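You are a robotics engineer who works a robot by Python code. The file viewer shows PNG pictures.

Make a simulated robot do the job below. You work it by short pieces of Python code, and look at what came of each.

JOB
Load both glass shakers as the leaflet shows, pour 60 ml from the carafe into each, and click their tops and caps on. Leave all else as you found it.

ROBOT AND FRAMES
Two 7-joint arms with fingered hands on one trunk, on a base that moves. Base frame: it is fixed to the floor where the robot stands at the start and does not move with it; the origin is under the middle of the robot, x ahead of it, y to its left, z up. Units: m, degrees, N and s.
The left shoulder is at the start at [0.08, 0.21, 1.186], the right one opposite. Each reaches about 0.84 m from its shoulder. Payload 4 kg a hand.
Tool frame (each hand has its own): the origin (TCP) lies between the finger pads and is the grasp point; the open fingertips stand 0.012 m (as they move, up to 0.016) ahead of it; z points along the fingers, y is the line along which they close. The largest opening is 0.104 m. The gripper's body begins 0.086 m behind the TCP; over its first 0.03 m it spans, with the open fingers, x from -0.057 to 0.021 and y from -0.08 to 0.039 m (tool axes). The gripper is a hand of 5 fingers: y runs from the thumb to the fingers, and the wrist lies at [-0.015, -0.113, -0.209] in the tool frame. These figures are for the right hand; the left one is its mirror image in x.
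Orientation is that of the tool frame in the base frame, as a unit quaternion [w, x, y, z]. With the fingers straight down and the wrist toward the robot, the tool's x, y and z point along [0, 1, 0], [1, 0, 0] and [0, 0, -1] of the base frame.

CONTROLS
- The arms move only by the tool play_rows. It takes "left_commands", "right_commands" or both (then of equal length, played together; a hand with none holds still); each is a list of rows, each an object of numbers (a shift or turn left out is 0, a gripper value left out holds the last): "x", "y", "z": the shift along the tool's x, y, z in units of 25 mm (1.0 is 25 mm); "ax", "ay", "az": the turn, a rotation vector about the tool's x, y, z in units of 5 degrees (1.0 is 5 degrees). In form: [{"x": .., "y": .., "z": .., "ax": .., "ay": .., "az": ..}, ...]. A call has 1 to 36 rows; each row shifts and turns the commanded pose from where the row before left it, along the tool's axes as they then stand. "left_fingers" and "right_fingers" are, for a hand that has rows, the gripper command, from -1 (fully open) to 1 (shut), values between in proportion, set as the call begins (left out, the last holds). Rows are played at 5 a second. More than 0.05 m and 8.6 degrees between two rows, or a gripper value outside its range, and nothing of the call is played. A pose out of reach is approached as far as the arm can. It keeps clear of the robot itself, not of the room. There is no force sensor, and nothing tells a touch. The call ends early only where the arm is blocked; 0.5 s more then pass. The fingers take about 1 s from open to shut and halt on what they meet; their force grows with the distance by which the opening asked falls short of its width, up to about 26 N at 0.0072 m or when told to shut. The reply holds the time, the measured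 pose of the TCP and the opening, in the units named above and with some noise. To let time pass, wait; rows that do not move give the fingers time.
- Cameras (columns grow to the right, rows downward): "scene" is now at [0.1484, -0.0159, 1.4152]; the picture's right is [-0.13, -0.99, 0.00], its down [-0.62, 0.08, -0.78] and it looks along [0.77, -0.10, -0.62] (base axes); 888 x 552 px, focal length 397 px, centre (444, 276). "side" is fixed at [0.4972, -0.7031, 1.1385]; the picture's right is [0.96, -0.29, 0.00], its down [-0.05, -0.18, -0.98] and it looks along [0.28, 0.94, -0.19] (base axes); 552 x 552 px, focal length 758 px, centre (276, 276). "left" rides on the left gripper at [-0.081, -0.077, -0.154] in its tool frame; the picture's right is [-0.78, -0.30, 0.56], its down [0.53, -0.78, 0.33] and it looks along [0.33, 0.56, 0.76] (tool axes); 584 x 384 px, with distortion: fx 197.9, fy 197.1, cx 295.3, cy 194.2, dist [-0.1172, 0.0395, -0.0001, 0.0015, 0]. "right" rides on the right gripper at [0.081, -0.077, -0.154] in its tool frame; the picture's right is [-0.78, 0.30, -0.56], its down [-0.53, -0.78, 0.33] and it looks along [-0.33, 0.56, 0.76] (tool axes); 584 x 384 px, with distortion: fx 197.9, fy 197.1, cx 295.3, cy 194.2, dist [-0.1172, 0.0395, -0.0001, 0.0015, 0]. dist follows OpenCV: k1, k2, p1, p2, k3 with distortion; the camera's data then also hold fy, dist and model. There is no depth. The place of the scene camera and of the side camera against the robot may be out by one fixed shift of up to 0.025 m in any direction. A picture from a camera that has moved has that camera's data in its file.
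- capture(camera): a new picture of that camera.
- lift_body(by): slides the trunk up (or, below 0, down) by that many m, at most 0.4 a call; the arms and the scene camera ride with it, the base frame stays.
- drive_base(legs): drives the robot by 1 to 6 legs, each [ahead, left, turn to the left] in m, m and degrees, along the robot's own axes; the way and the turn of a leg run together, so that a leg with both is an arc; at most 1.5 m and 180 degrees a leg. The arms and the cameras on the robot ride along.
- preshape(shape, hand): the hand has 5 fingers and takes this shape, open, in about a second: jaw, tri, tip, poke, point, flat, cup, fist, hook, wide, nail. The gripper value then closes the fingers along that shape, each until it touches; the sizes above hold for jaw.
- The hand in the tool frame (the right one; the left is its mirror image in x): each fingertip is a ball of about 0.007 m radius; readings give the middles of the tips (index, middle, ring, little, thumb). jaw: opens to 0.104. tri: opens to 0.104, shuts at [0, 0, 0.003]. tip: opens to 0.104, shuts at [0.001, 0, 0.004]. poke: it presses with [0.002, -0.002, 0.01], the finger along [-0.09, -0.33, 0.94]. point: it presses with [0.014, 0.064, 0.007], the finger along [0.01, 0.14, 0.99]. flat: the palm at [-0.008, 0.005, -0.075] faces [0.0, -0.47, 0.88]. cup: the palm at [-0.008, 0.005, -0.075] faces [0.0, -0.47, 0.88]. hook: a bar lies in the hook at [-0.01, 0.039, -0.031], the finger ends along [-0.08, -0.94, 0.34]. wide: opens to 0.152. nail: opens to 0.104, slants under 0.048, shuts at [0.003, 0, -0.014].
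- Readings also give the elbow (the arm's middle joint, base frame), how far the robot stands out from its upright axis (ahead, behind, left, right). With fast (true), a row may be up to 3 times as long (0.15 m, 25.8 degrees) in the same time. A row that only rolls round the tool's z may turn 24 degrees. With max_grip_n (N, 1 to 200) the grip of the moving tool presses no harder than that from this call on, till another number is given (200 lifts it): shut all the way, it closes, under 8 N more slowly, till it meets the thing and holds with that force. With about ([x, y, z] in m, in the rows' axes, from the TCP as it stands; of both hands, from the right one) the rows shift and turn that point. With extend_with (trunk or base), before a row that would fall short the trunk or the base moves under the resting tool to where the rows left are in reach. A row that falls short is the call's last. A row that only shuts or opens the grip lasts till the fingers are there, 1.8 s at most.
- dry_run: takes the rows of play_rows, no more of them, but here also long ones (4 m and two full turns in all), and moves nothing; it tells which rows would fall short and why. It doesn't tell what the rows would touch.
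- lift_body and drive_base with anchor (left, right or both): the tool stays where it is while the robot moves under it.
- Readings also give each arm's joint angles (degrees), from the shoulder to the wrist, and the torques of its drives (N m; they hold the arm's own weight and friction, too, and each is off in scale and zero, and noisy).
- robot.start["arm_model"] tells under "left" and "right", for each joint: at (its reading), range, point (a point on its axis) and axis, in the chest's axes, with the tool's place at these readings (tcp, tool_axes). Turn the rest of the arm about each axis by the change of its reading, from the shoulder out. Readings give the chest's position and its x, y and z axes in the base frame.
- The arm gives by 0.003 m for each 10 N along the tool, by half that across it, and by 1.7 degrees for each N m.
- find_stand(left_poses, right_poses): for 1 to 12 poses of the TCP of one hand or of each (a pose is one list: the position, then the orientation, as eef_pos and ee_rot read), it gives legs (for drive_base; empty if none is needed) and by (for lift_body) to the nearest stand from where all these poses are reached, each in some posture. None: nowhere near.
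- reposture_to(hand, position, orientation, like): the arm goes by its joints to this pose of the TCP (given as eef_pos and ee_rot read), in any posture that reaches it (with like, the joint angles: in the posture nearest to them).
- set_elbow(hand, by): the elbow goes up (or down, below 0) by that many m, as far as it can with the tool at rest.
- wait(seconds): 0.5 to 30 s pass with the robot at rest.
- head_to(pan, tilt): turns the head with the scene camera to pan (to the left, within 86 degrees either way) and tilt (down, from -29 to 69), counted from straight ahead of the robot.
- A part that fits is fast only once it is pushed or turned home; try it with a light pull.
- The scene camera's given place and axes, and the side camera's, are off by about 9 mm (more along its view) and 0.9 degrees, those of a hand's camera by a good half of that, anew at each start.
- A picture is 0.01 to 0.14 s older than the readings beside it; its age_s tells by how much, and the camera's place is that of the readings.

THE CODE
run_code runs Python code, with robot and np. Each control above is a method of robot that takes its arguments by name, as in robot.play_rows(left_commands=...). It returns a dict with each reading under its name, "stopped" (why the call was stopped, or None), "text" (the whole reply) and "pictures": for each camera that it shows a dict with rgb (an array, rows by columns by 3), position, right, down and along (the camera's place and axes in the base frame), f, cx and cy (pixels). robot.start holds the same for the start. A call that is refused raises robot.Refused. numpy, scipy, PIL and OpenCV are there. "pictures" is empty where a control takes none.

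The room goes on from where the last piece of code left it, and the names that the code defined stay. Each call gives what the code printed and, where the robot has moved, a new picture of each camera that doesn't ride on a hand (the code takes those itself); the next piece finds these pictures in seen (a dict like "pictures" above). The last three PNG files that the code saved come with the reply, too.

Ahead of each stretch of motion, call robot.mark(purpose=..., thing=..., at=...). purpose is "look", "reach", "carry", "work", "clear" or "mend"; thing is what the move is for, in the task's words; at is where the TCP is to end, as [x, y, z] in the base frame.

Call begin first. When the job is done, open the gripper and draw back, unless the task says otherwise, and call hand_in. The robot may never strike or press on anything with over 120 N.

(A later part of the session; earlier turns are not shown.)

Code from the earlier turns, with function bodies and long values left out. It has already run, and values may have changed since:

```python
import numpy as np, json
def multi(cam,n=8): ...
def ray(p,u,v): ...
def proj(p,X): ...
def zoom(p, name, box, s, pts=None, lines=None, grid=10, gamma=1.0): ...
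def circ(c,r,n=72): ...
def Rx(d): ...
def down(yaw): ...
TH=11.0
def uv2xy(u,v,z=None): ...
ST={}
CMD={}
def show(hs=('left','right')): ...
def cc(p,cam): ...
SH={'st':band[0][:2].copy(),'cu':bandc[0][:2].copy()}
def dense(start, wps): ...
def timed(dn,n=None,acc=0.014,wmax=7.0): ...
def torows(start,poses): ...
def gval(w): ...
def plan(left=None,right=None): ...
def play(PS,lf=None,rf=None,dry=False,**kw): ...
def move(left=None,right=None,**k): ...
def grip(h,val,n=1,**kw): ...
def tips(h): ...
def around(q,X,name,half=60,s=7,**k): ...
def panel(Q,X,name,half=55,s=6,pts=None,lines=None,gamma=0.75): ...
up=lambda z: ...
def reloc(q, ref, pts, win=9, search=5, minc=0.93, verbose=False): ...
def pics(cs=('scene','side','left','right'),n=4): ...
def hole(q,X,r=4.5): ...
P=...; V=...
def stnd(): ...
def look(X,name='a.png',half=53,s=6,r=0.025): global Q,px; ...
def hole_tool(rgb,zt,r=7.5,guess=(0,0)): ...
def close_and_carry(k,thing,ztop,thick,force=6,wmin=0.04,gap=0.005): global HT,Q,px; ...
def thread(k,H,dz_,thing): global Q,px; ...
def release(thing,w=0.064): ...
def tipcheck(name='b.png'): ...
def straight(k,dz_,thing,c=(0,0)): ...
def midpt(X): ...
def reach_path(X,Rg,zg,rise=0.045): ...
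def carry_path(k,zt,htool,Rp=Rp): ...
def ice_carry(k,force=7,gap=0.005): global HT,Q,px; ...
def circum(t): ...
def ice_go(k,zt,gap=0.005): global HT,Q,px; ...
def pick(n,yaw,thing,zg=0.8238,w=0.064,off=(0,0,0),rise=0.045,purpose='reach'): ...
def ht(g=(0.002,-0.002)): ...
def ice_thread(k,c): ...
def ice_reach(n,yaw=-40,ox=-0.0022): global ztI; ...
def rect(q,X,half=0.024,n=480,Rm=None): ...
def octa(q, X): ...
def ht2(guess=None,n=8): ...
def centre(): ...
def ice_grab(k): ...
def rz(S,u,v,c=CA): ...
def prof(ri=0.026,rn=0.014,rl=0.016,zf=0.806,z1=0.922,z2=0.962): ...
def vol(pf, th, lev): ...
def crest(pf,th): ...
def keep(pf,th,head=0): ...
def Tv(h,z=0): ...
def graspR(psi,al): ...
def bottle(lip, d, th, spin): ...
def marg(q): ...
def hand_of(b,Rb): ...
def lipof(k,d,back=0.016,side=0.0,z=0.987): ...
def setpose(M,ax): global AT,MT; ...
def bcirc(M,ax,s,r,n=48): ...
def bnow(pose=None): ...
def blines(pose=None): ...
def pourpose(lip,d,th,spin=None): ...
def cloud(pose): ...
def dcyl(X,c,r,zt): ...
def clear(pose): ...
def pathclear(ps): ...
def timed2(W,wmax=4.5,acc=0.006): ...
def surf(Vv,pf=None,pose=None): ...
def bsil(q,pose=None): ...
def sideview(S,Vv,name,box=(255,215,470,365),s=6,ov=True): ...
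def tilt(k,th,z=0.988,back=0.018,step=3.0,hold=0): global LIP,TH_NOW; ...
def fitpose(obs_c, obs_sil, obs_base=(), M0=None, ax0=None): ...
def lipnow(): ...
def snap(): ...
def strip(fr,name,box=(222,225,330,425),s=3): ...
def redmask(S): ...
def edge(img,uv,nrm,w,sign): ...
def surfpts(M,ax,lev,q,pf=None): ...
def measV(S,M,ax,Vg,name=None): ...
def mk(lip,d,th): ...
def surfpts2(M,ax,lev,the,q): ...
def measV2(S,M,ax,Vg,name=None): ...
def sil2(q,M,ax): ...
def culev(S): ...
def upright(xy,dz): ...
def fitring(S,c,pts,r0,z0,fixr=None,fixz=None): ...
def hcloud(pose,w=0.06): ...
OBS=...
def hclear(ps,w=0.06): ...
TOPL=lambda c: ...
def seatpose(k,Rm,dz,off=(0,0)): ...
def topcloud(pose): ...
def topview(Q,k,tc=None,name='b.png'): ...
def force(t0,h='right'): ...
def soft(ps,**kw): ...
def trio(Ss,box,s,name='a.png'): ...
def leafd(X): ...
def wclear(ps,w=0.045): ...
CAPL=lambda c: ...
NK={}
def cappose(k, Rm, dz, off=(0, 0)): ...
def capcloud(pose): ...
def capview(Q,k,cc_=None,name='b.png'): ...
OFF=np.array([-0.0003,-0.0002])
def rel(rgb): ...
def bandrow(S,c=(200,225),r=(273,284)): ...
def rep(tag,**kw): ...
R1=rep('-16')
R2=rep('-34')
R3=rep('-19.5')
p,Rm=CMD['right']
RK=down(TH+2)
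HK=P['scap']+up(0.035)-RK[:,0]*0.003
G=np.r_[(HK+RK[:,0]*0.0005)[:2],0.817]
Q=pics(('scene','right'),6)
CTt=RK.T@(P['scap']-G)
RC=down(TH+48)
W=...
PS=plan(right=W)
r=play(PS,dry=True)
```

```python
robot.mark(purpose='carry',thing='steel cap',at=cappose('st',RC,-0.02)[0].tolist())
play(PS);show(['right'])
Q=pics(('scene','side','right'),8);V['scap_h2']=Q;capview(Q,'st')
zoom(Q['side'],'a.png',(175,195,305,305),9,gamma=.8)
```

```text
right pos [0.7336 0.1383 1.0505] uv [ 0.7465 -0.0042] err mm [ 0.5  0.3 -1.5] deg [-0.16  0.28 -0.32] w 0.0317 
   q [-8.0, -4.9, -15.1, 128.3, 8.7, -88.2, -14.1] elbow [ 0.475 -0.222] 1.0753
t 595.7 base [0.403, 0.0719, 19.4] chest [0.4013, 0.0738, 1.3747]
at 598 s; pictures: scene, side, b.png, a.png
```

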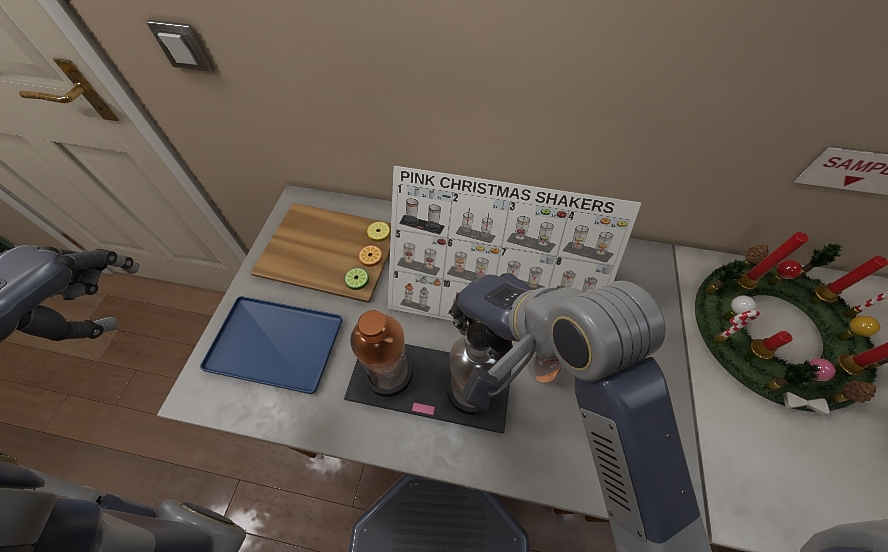

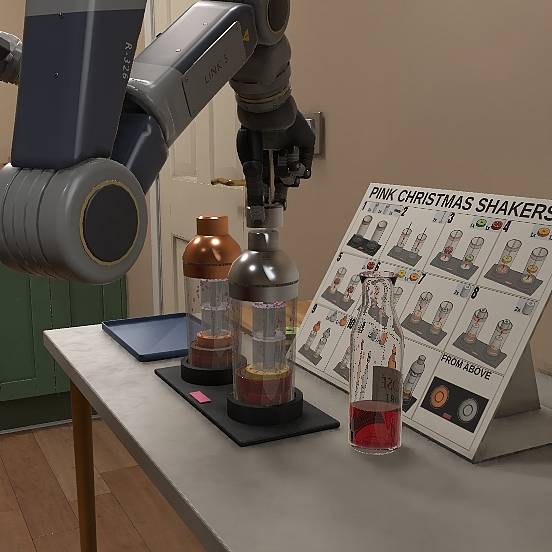

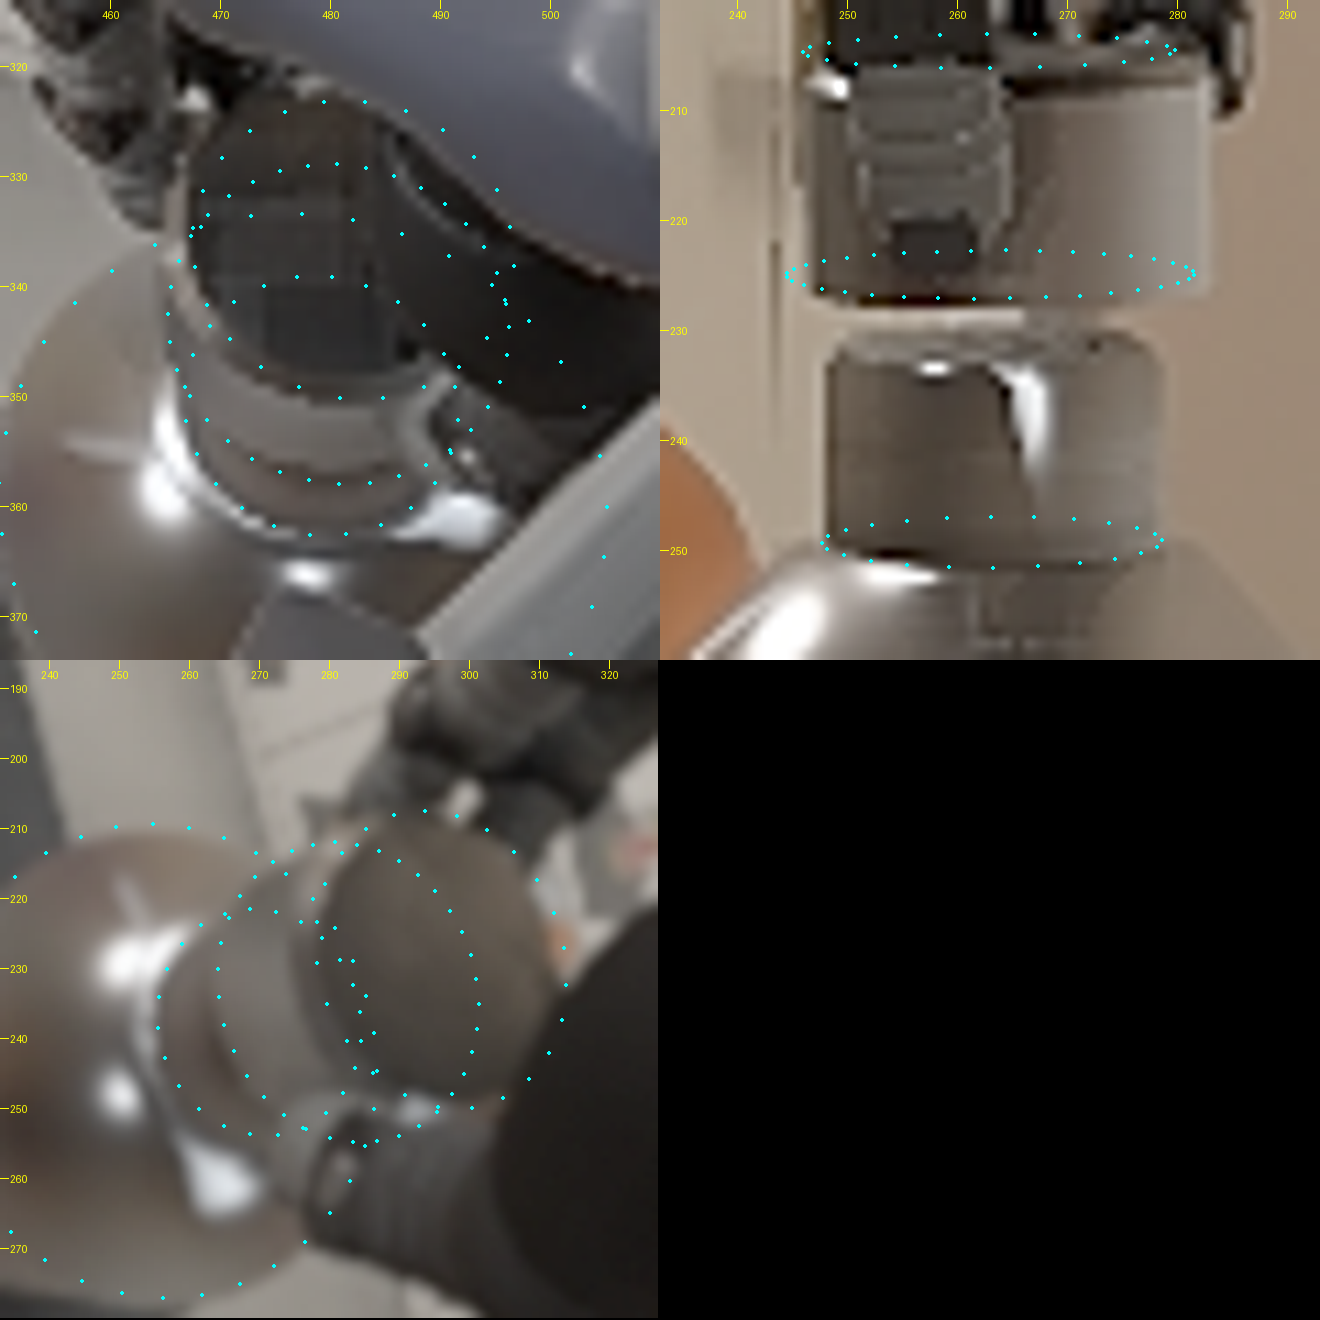

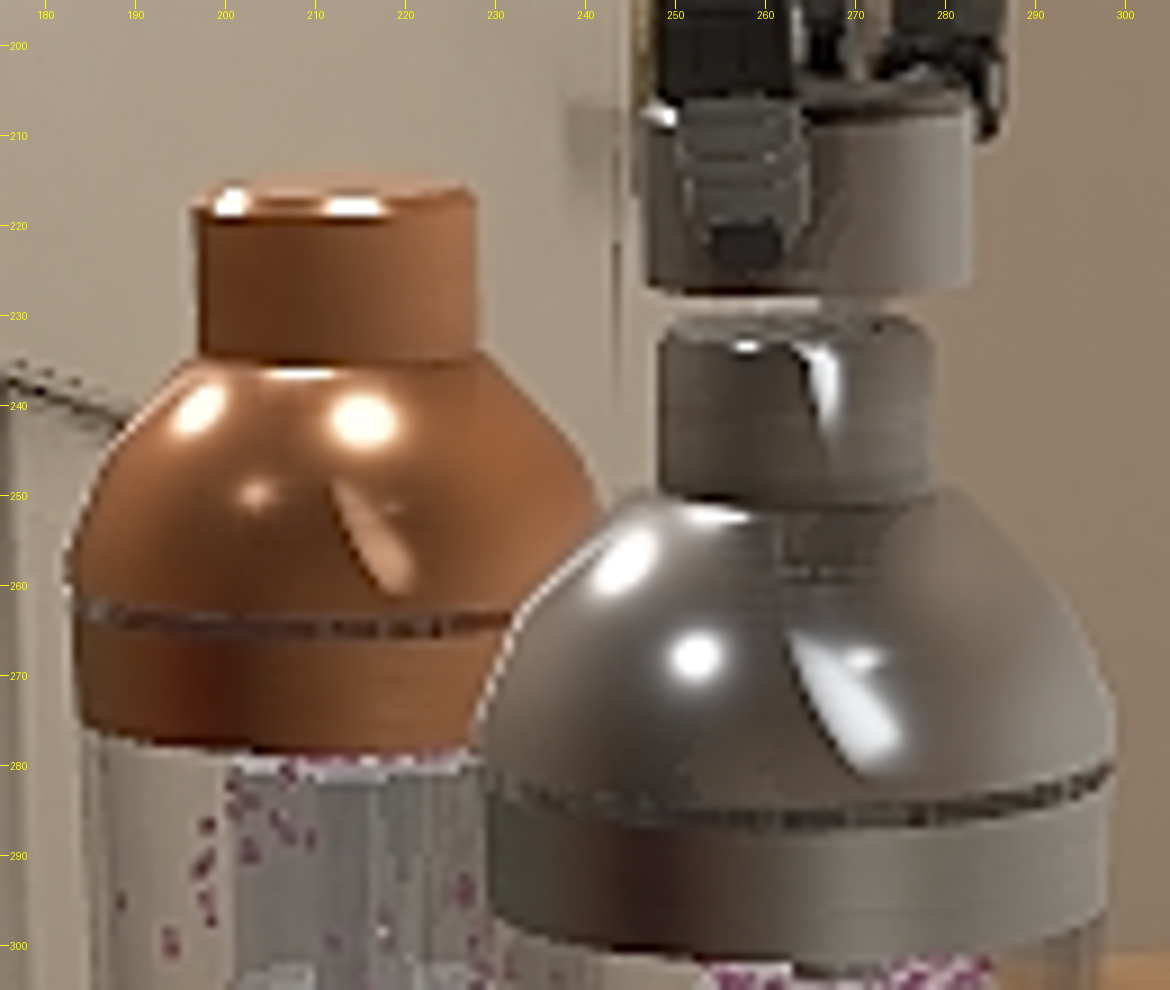

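```python
robot.mark(purpose='work',thing='click the steel cap on',at=cappose('st',RC,-0.0205)[0].tolist())
OFF=np.array([-0.0016,0.0001]);t0=np.array(ST['right_joint torques'])
soft([cappose('st',RC,z,OFF) for z in(0.005,0.002,-0.001,-0.004,-0.008)]);show(['right']);print('F',force(t0))
S_a=cc(multi('side',3),'side');trio([Q['side'],S_a],(225,195,305,305),8)
```

```text
right pos [0.7323 0.1387 1.0337] uv [ 0.7453 -0.0036] err mm [ 0.8  0.6 -2.3] deg [-0.16  0.28 -0.32] w 0.0306 
   q [-8.0, -7.8, -14.8, 126.8, 8.4, -83.9, -15.4] elbow [ 0.463 -0.223] 1.082
t 599.3 base [0.403, 0.0719, 19.4] chest [0.4011, 0.0736, 1.3747]
F [-0.6 -0.1 -0.1]
at 600 s; pictures: scene, side, a.png
```

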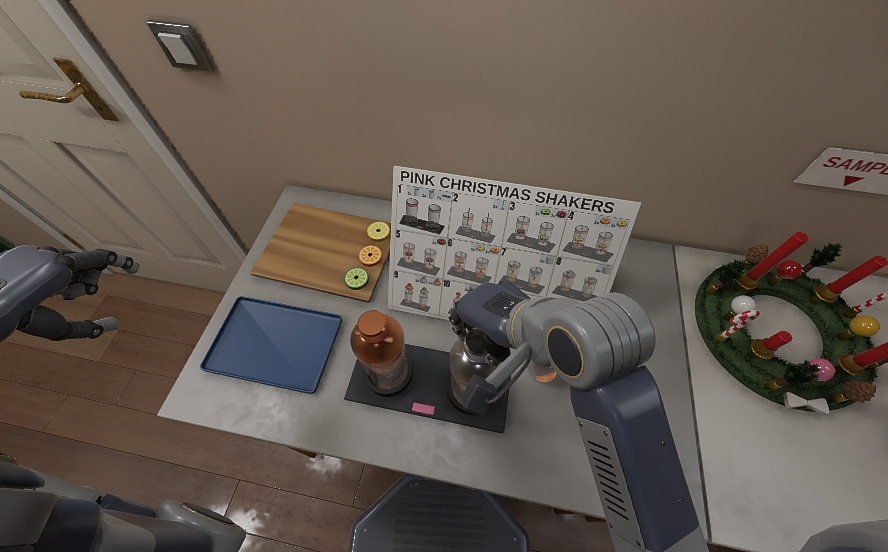

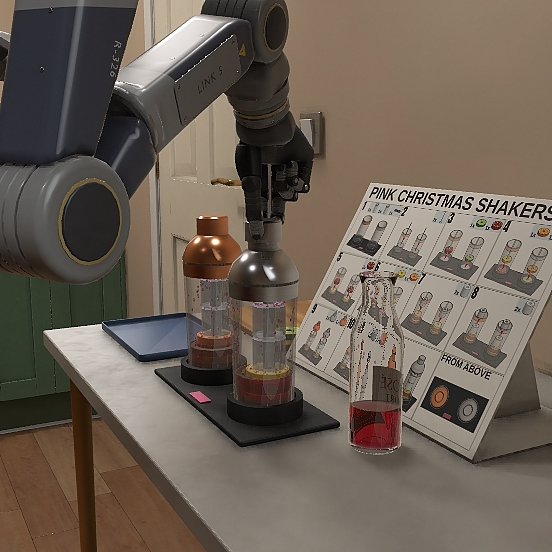

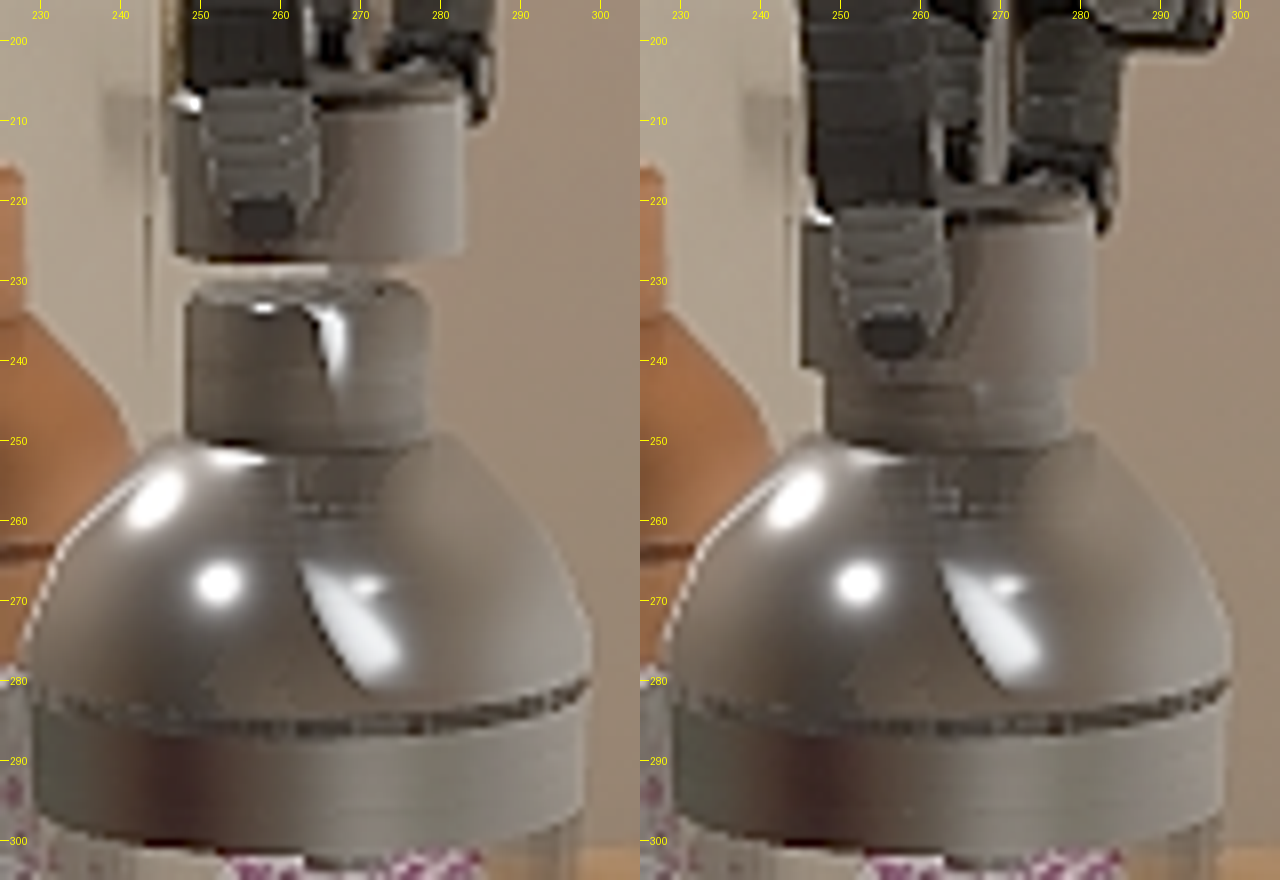

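```python
soft([cappose('st',RC,z,OFF) for z in(-0.012,-0.016,-0.020,-0.025,-0.029,-0.032,-0.032)]);show(['right']);print('F',force(t0))
S_b=cc(multi('side',3),'side')
soft([cappose('st',RC,z,OFF) for z in(-0.027,-0.023,-0.020,-0.0185,-0.0175)]);show(['right']);print('F',force(t0))
S_c=cc(multi('side',3),'side');trio([S_b,S_c],(235,215,295,275),10.8)
```

```text
right pos [0.7324 0.1389 1.0214] uv [ 0.7454 -0.0034] err mm [0.9 0.8 9.4] deg [ 0.3  -0.2  -0.32] w 0.0317 
   q [-8.0, -10.0, -14.5, 125.1, 8.3, -79.6, -16.8] elbow [ 0.452 -0.225] 1.083
t 604.4 base [0.403, 0.0718, 19.4] chest [0.3992, 0.0726, 1.3756]
F [ -0.1   2.9 -22.4]
right pos [0.7319 0.1385 1.0229] uv [ 0.7449 -0.0037] err mm [ 0.4  0.4 -3.6] deg [-0.16  0.28 -0.32] w 0.0311 
   q [-8.0, -9.5, -14.6, 125.7, 8.3, -81.2, -16.3] elbow [ 0.454 -0.226] 1.0823
t 606.3 base [0.403, 0.0719, 19.4] chest [0.4025, 0.0746, 1.3747]
F [-0.8  0.9  1.7]
at 607 s; pictures: scene, side, a.png
```

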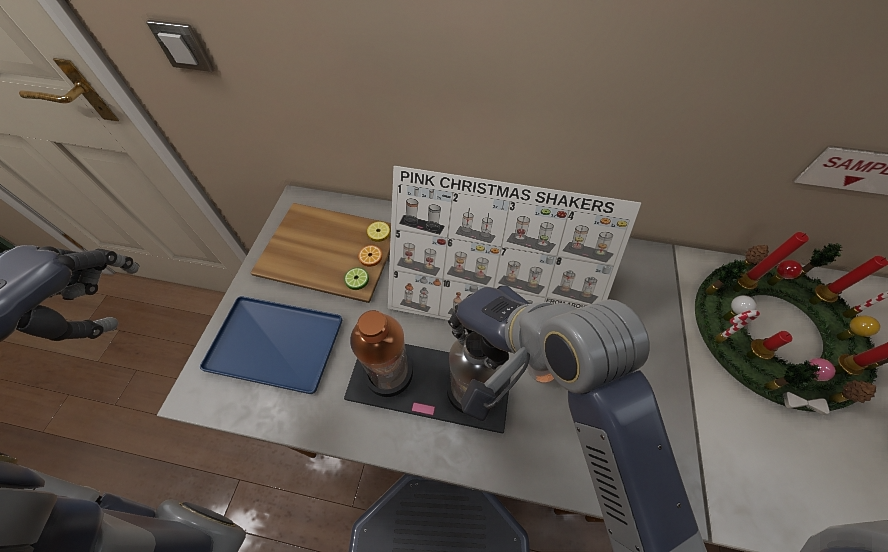

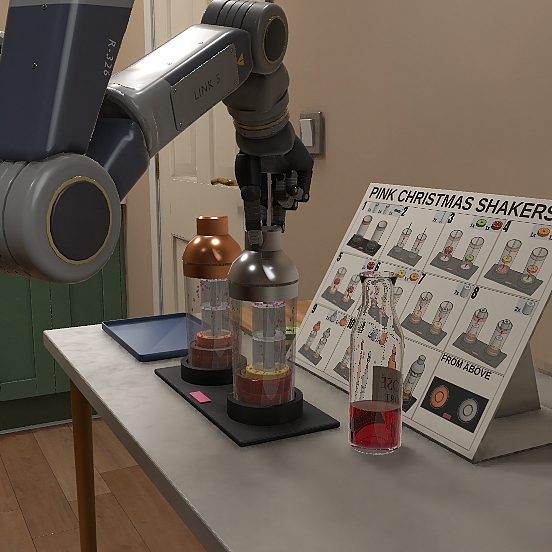

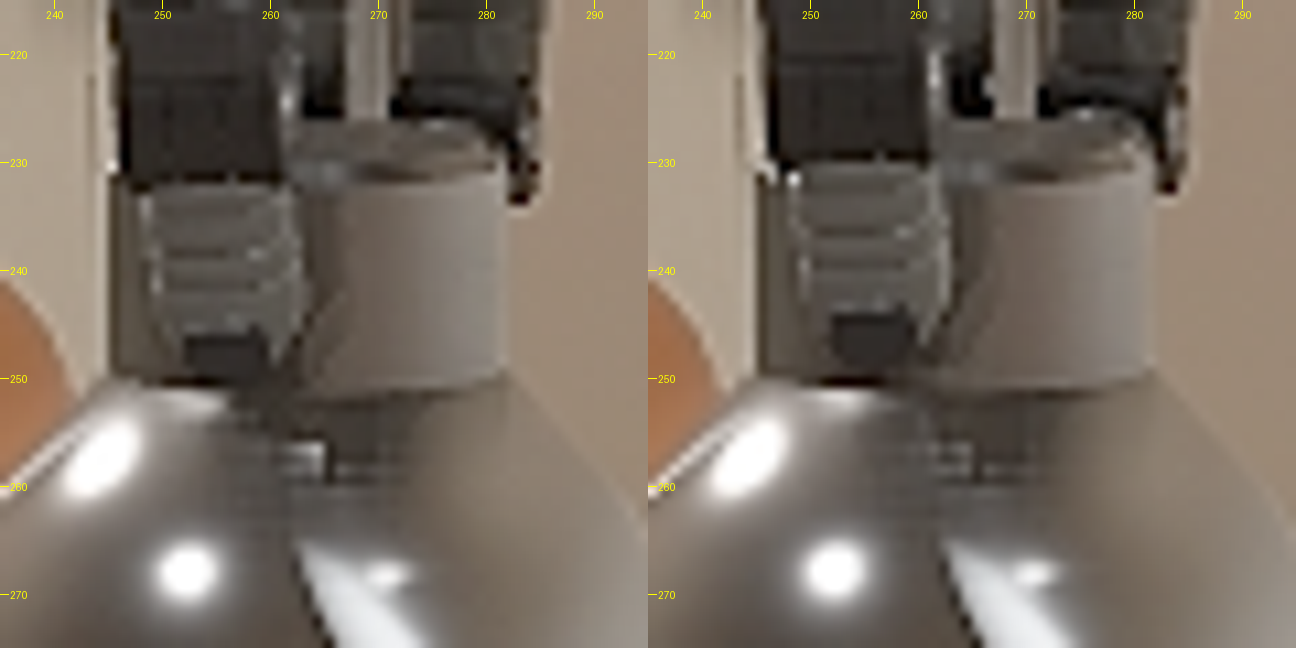

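```python
soft([cappose('st',RC,-0.0161,OFF)]);show(['right']);print('F',force(t0))
S_d=cc(multi('side',3),'side');trio([S_c,S_d],(235,215,295,275),10.8)
```

```text
right pos [0.7321 0.1384 1.0231] uv [ 0.7451 -0.0038] err mm [ 0.6  0.3 -4.8] deg [-0.16  0.28 -0.21] w 0.0309 
   q [-8.0, -9.3, -14.5, 125.6, 8.4, -81.4, -16.3] elbow [ 0.456 -0.226] 1.0816
t 610.3 base [0.403, 0.0719, 19.4] chest [0.4024, 0.0744, 1.3747]
F [-0.4 -0.1  7. ]
at 611 s; pictures: scene, side, a.png
```

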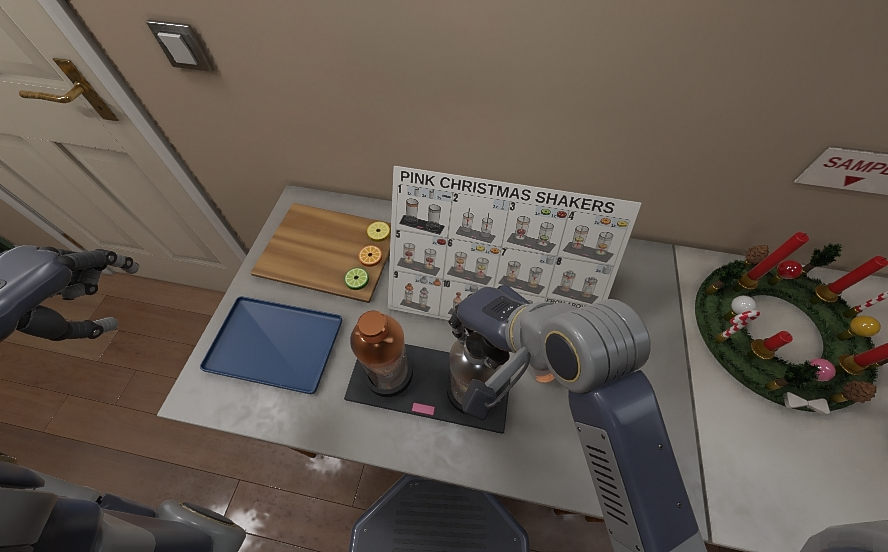

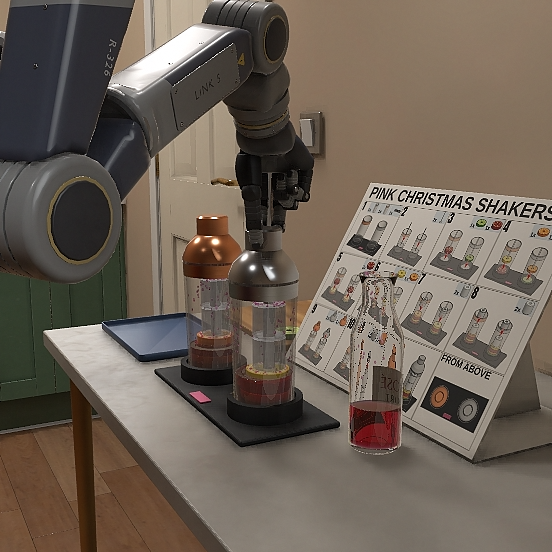

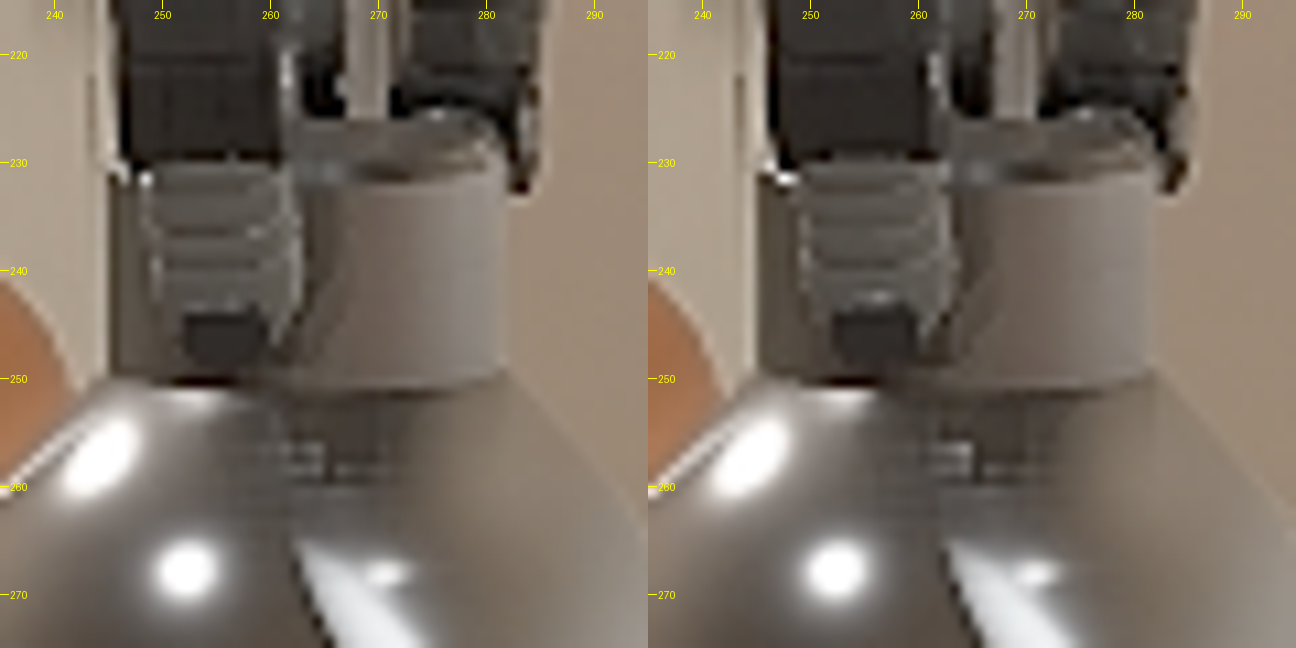

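```python
END=uv2xy(0.80,-0.30,1.11)
robot.mark(purpose='clear',thing='steel cap',at=END.tolist())
soft([cappose('st',RC,-0.0205,OFF)])
soft([CMD['right']],right_fingers=-1.0)
p,Rm=CMD['right']
PS=plan(left=[(CMD['left'][0],CMD['left'][1],0.03)],right=[(p+up(0.06),Rm,0.025,0.025),(END,down(TH+20)@Rx(-15),0.04)])
PS['left']=[CMD['left']]*len(PS['right'])
r=play(PS,dry=True)
if 'every row is in reach' in r['text']:
    play(PS,lf=-1.0);show(['left','right'])
Q=pics(('scene','side'),8);V['end']=Q
zoom(Q['side'],'a.png',(150,200,420,465),4.6,gamma=.8)
zoom(Q['scene'],'b.png',(180,160,720,480),2.4,gamma=.75)
```

```text
13 rows; every row is in reach
left fingertips at the last pose, as now bent (base frame): [[0.616, 0.551, 1.151], [0.56, 0.555, 1.181], [0.552, 0.571, 1.187], [0.547, 0.582, 1.192], [0.553, 0.547, 1.122]]
right fingertips at the last pose, as now bent (base frame): [[0.886, -0.105, 1.119], [0.898, -0.119, 1.12], [0.838, -0.173, 1.161], [0.842, -0.185, 1.167], [0.794, -0.171, 1.091]]
left pos [0.5835 0.5489 1.1413] uv [0.6775 0.4275] err mm [-1.   0.7  1.8] deg [-0.08 -0.08 -0.02] w 0.0934 
   q [91.6, 10.7, -18.8, 119.3, 69.6, -103.9, -52.8] elbow [0.444 0.25 ] 1.0731
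right pos [ 0.8436 -0.1402  1.1095] uv [ 0.8013 -0.2986] err mm [ 1.1  1.6 -0.5] deg [-0.36 -0.03 -0.02] w 0.1027 
   q [31.1, 4.0, 29.5, 126.8, 48.2, -103.2, -49.0] elbow [ 0.522 -0.193] 1.0747
t 616.4 base [0.403, 0.0719, 19.4] chest [0.4029, 0.0737, 1.3746]
at 618 s; pictures: scene, side, a.png, b.png
```

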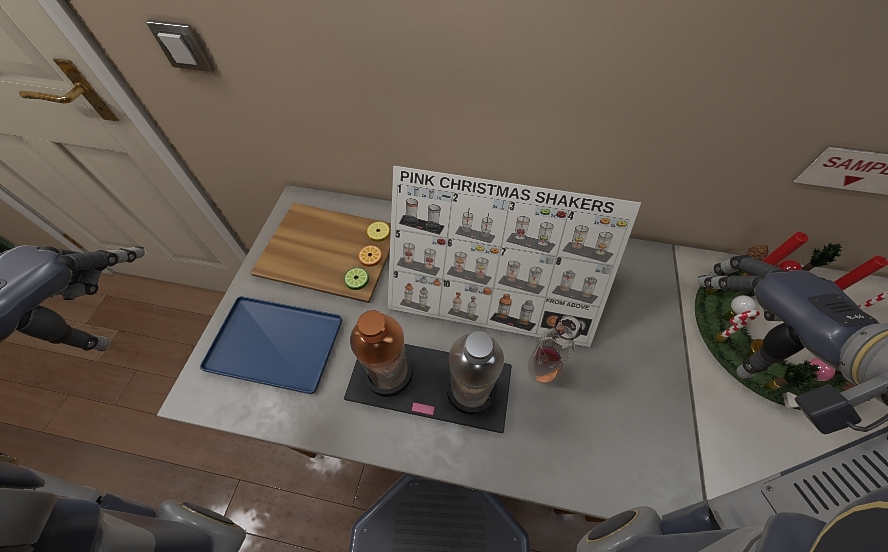

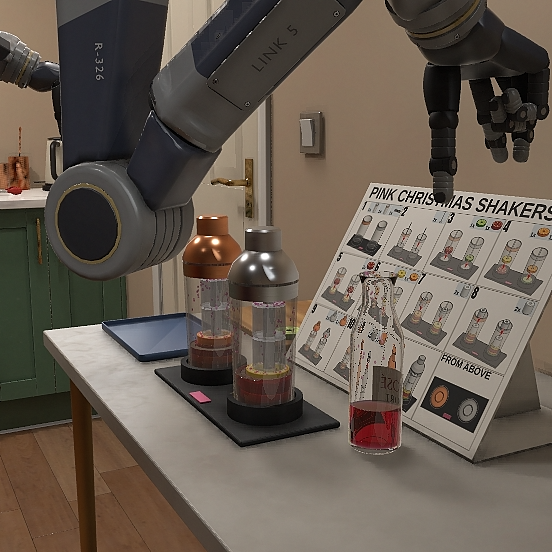

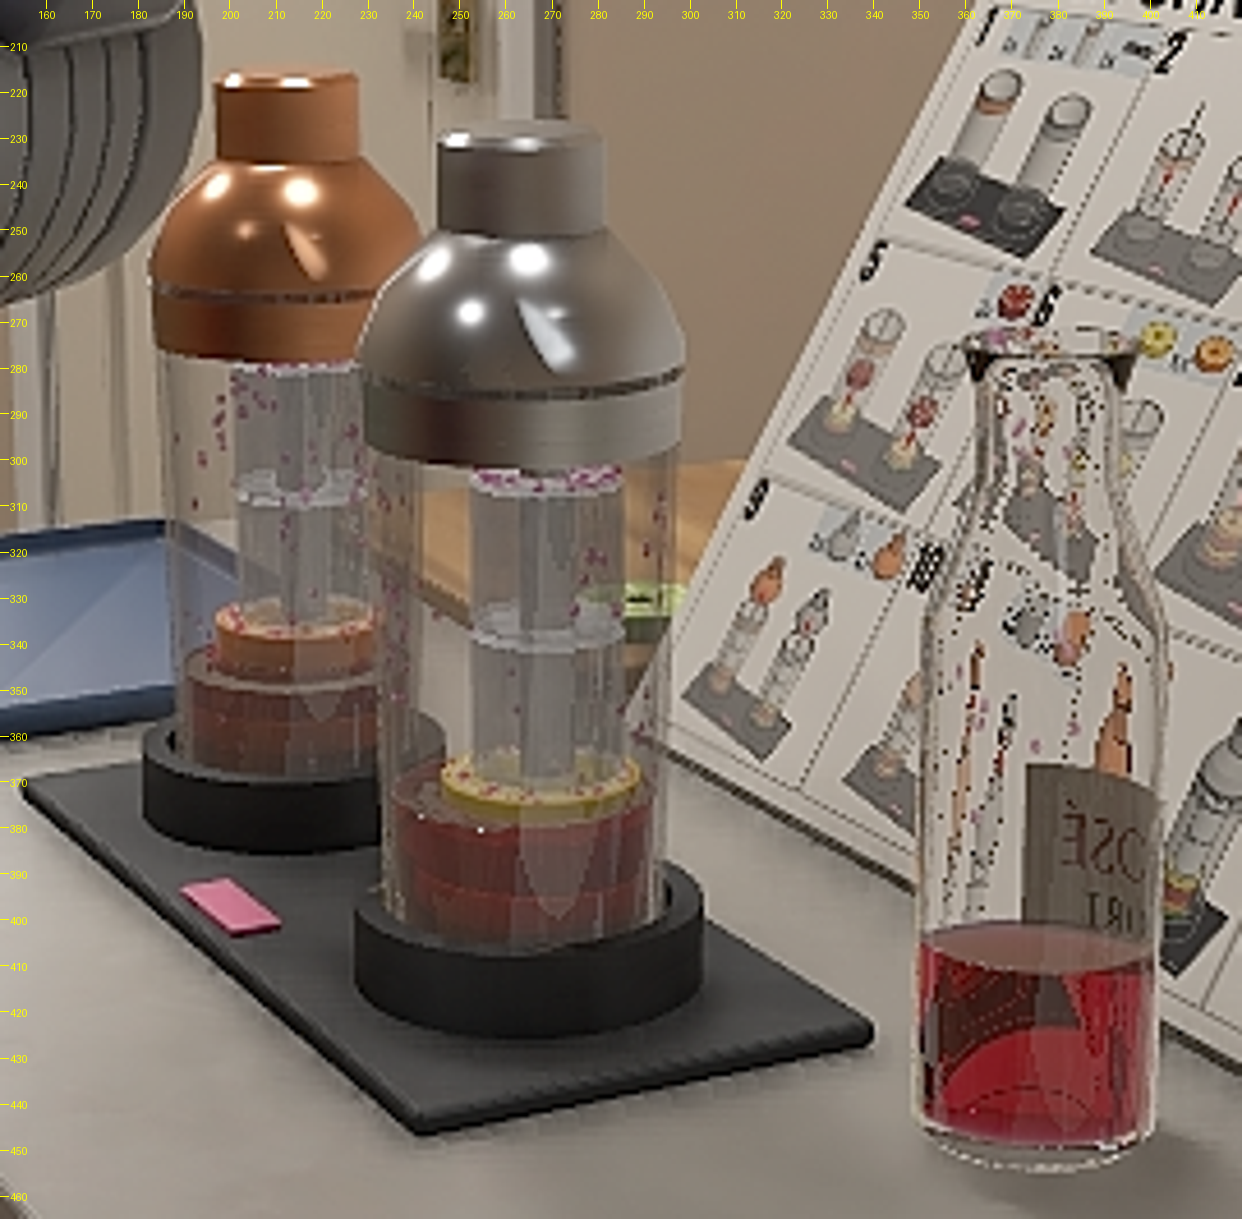

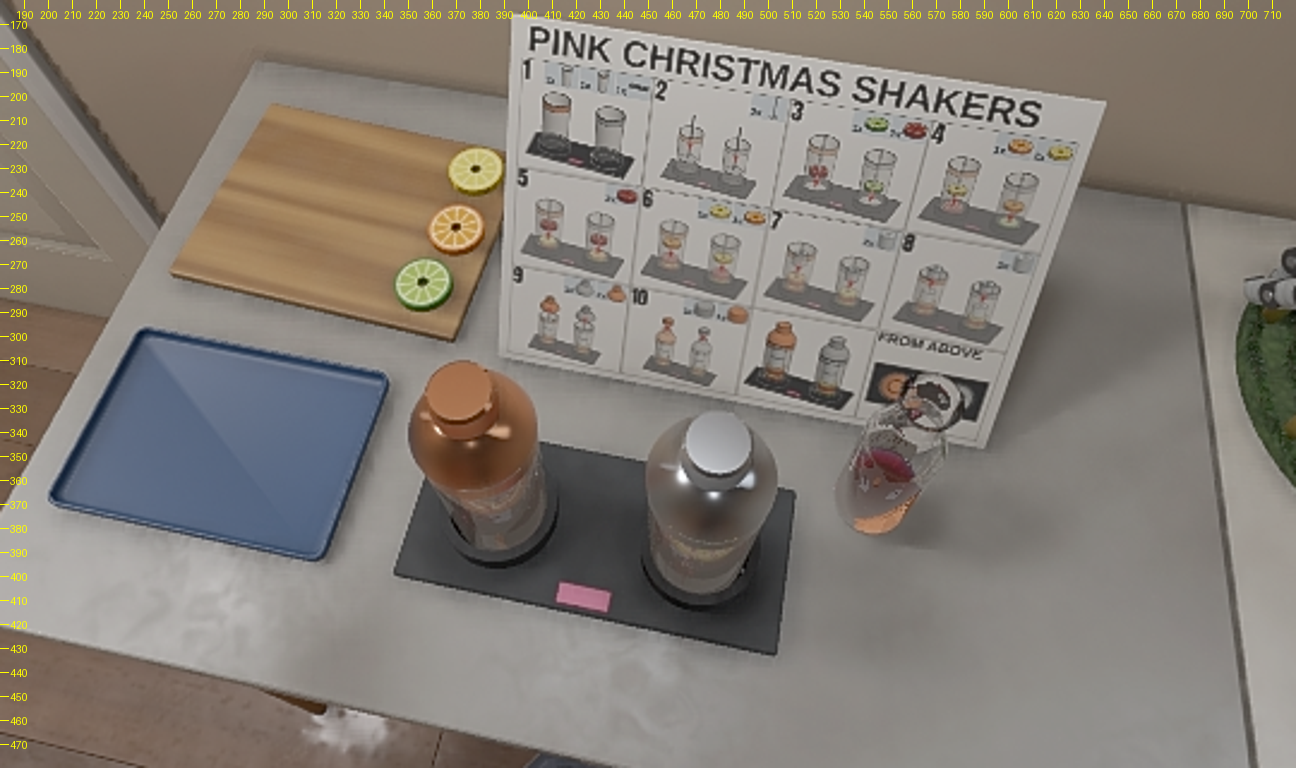

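```python
S=cc(multi('side',16),'side')
zoom(S,'a.png',(178,325,308,420),10,gamma=.65)
def znear(k,u,v,r):
    o,d=ray(S,u,v);c=SH[k][:2];a=d[:2]@d[:2];b=(o[:2]-c)@d[:2];t=(-b-np.sqrt(b*b-a*((o[:2]-c)@(o[:2]-c)-r*r)))/a;return round((o+t*d)[2],4)
print('levels',znear('st',265,379.6,0.034),znear('cu',213,349.3,0.034))
print('socket tops',znear('st',265,407.5,0.0455),znear('cu',213,370.3,0.0455))
print('stack tops',znear('st',268,374,0.0255),znear('cu',214,338.5,0.0255))
print('widths st',rz(S,236,376,SH['st']),rz(S,293,376,SH['st']),'slice',rz(S,246,369,SH['st']),rz(S,289,369,SH['st']))
print('widths cu',rz(S,189.7,346,SH['cu']),'slice',rz(S,196.5,335,SH['cu']))
```

```text
levels 0.859 0.8542
socket tops 0.8294 0.8285
stack tops 0.8629 0.8669
widths st (np.float64(-0.03447837201572362), np.float64(0.852983222724861)) (np.float64(0.03395458132064082), np.float64(0.8523862791314039)) slice (np.float64(-0.022405030916836183), np.float64(0.8613736078474141)) (np.float64(0.029151441813199692), np.float64(0.8610687155307408))
widths cu (np.float64(-0.03313829304751557), np.float64(0.8503711238334227)) slice (np.float64(-0.02344397049083318), np.float64(0.8656723092947956))
at 623 s; pictures: a.png
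```

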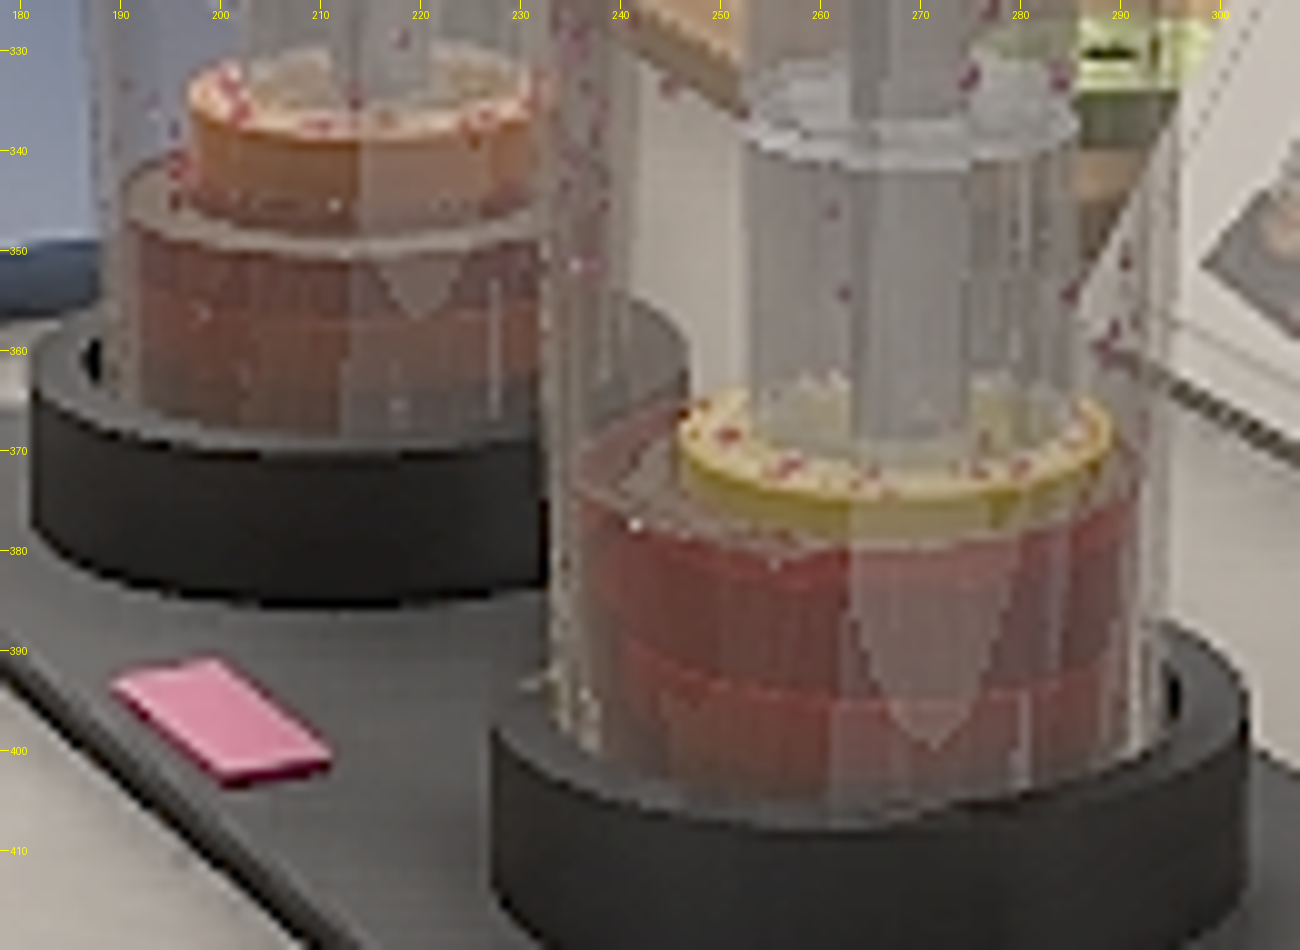

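```python
from PIL import Image
for c in ["scene","side"]:
    r = robot.capture(camera=c)
    im = Image.fromarray(r["pictures"][c]["rgb"].astype("uint8"))
    im = im.resize((im.width*2, im.height*2), Image.LANCZOS)
    im.save(f"final_{c}.png")
print(r["text"][:900])
```

```text
taken
at 628 s; pictures: final_scene.png, final_side.png
```

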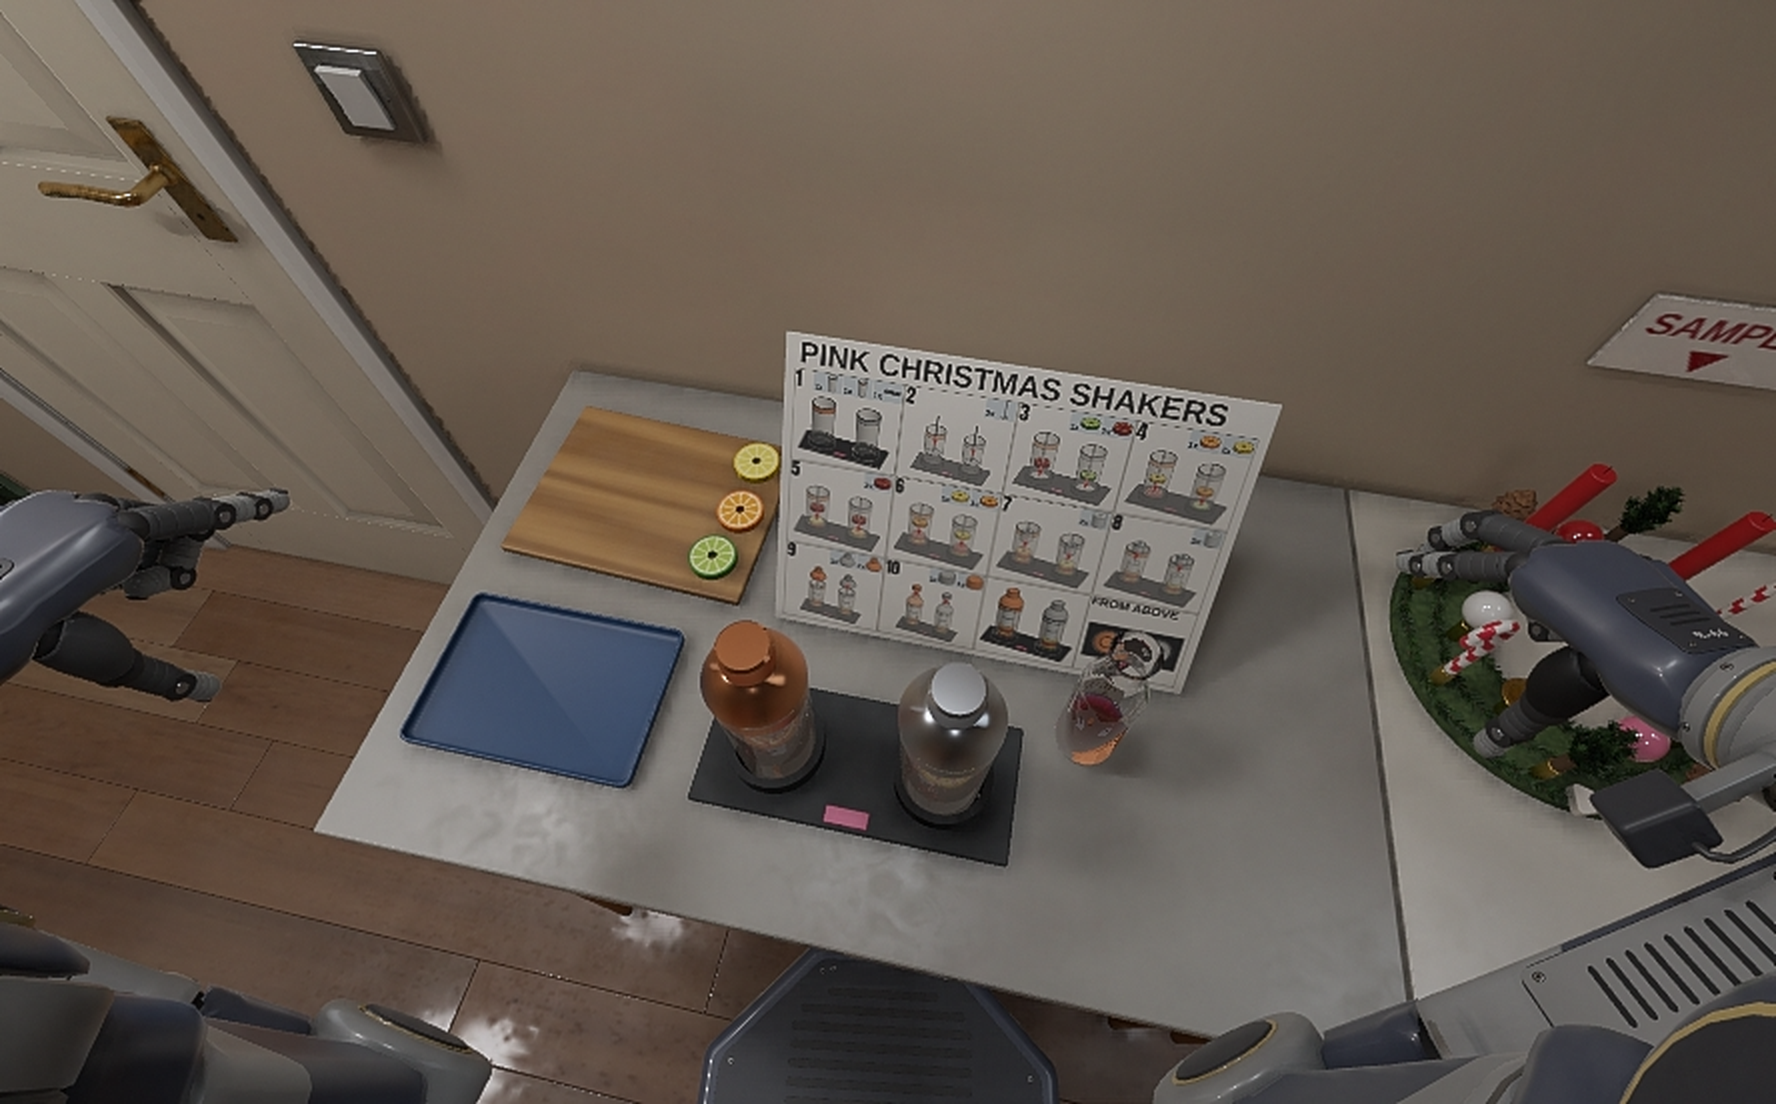

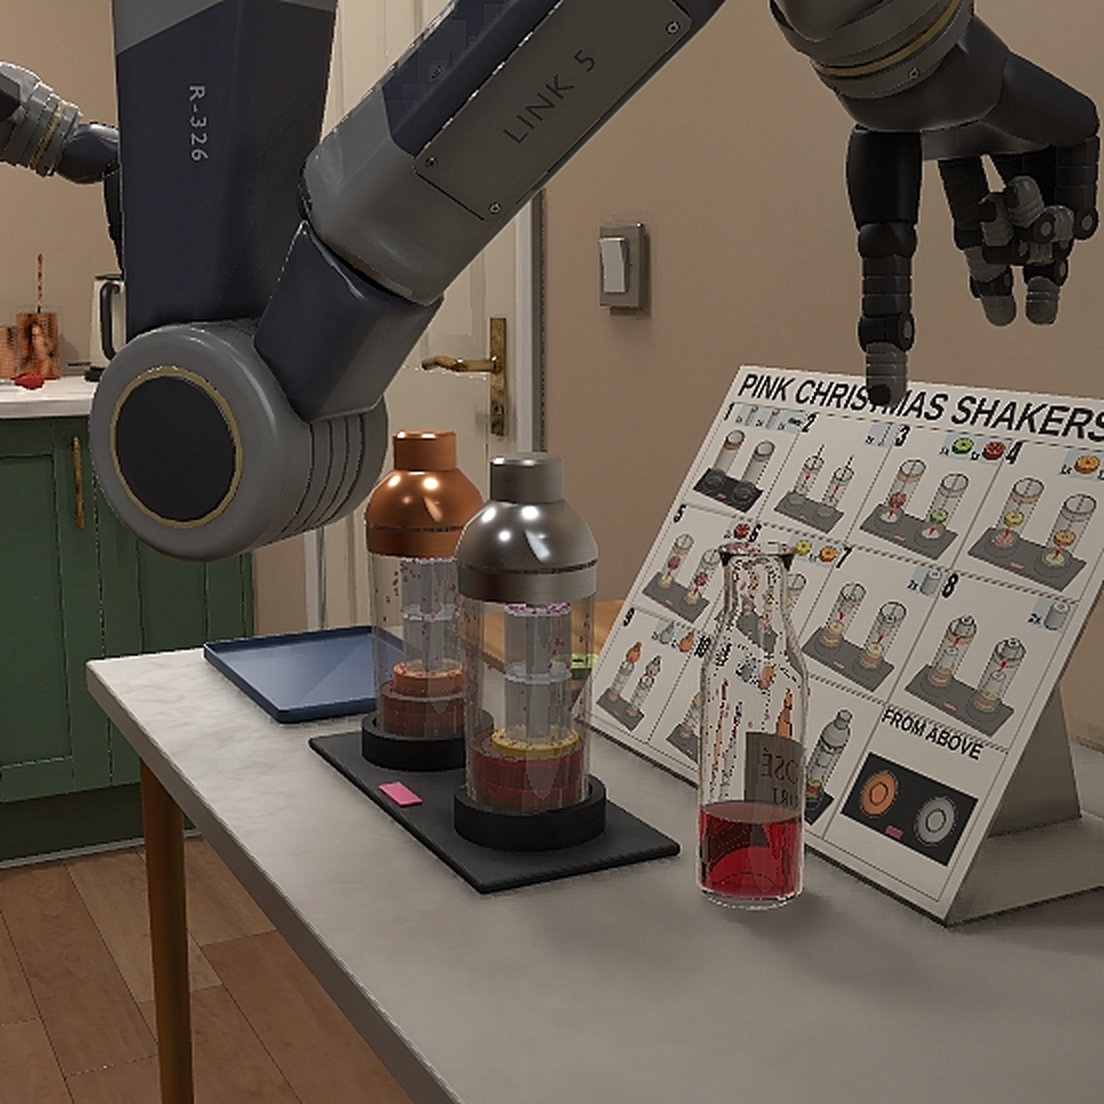

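Request:
hand_in()

```text
Handed in.
```

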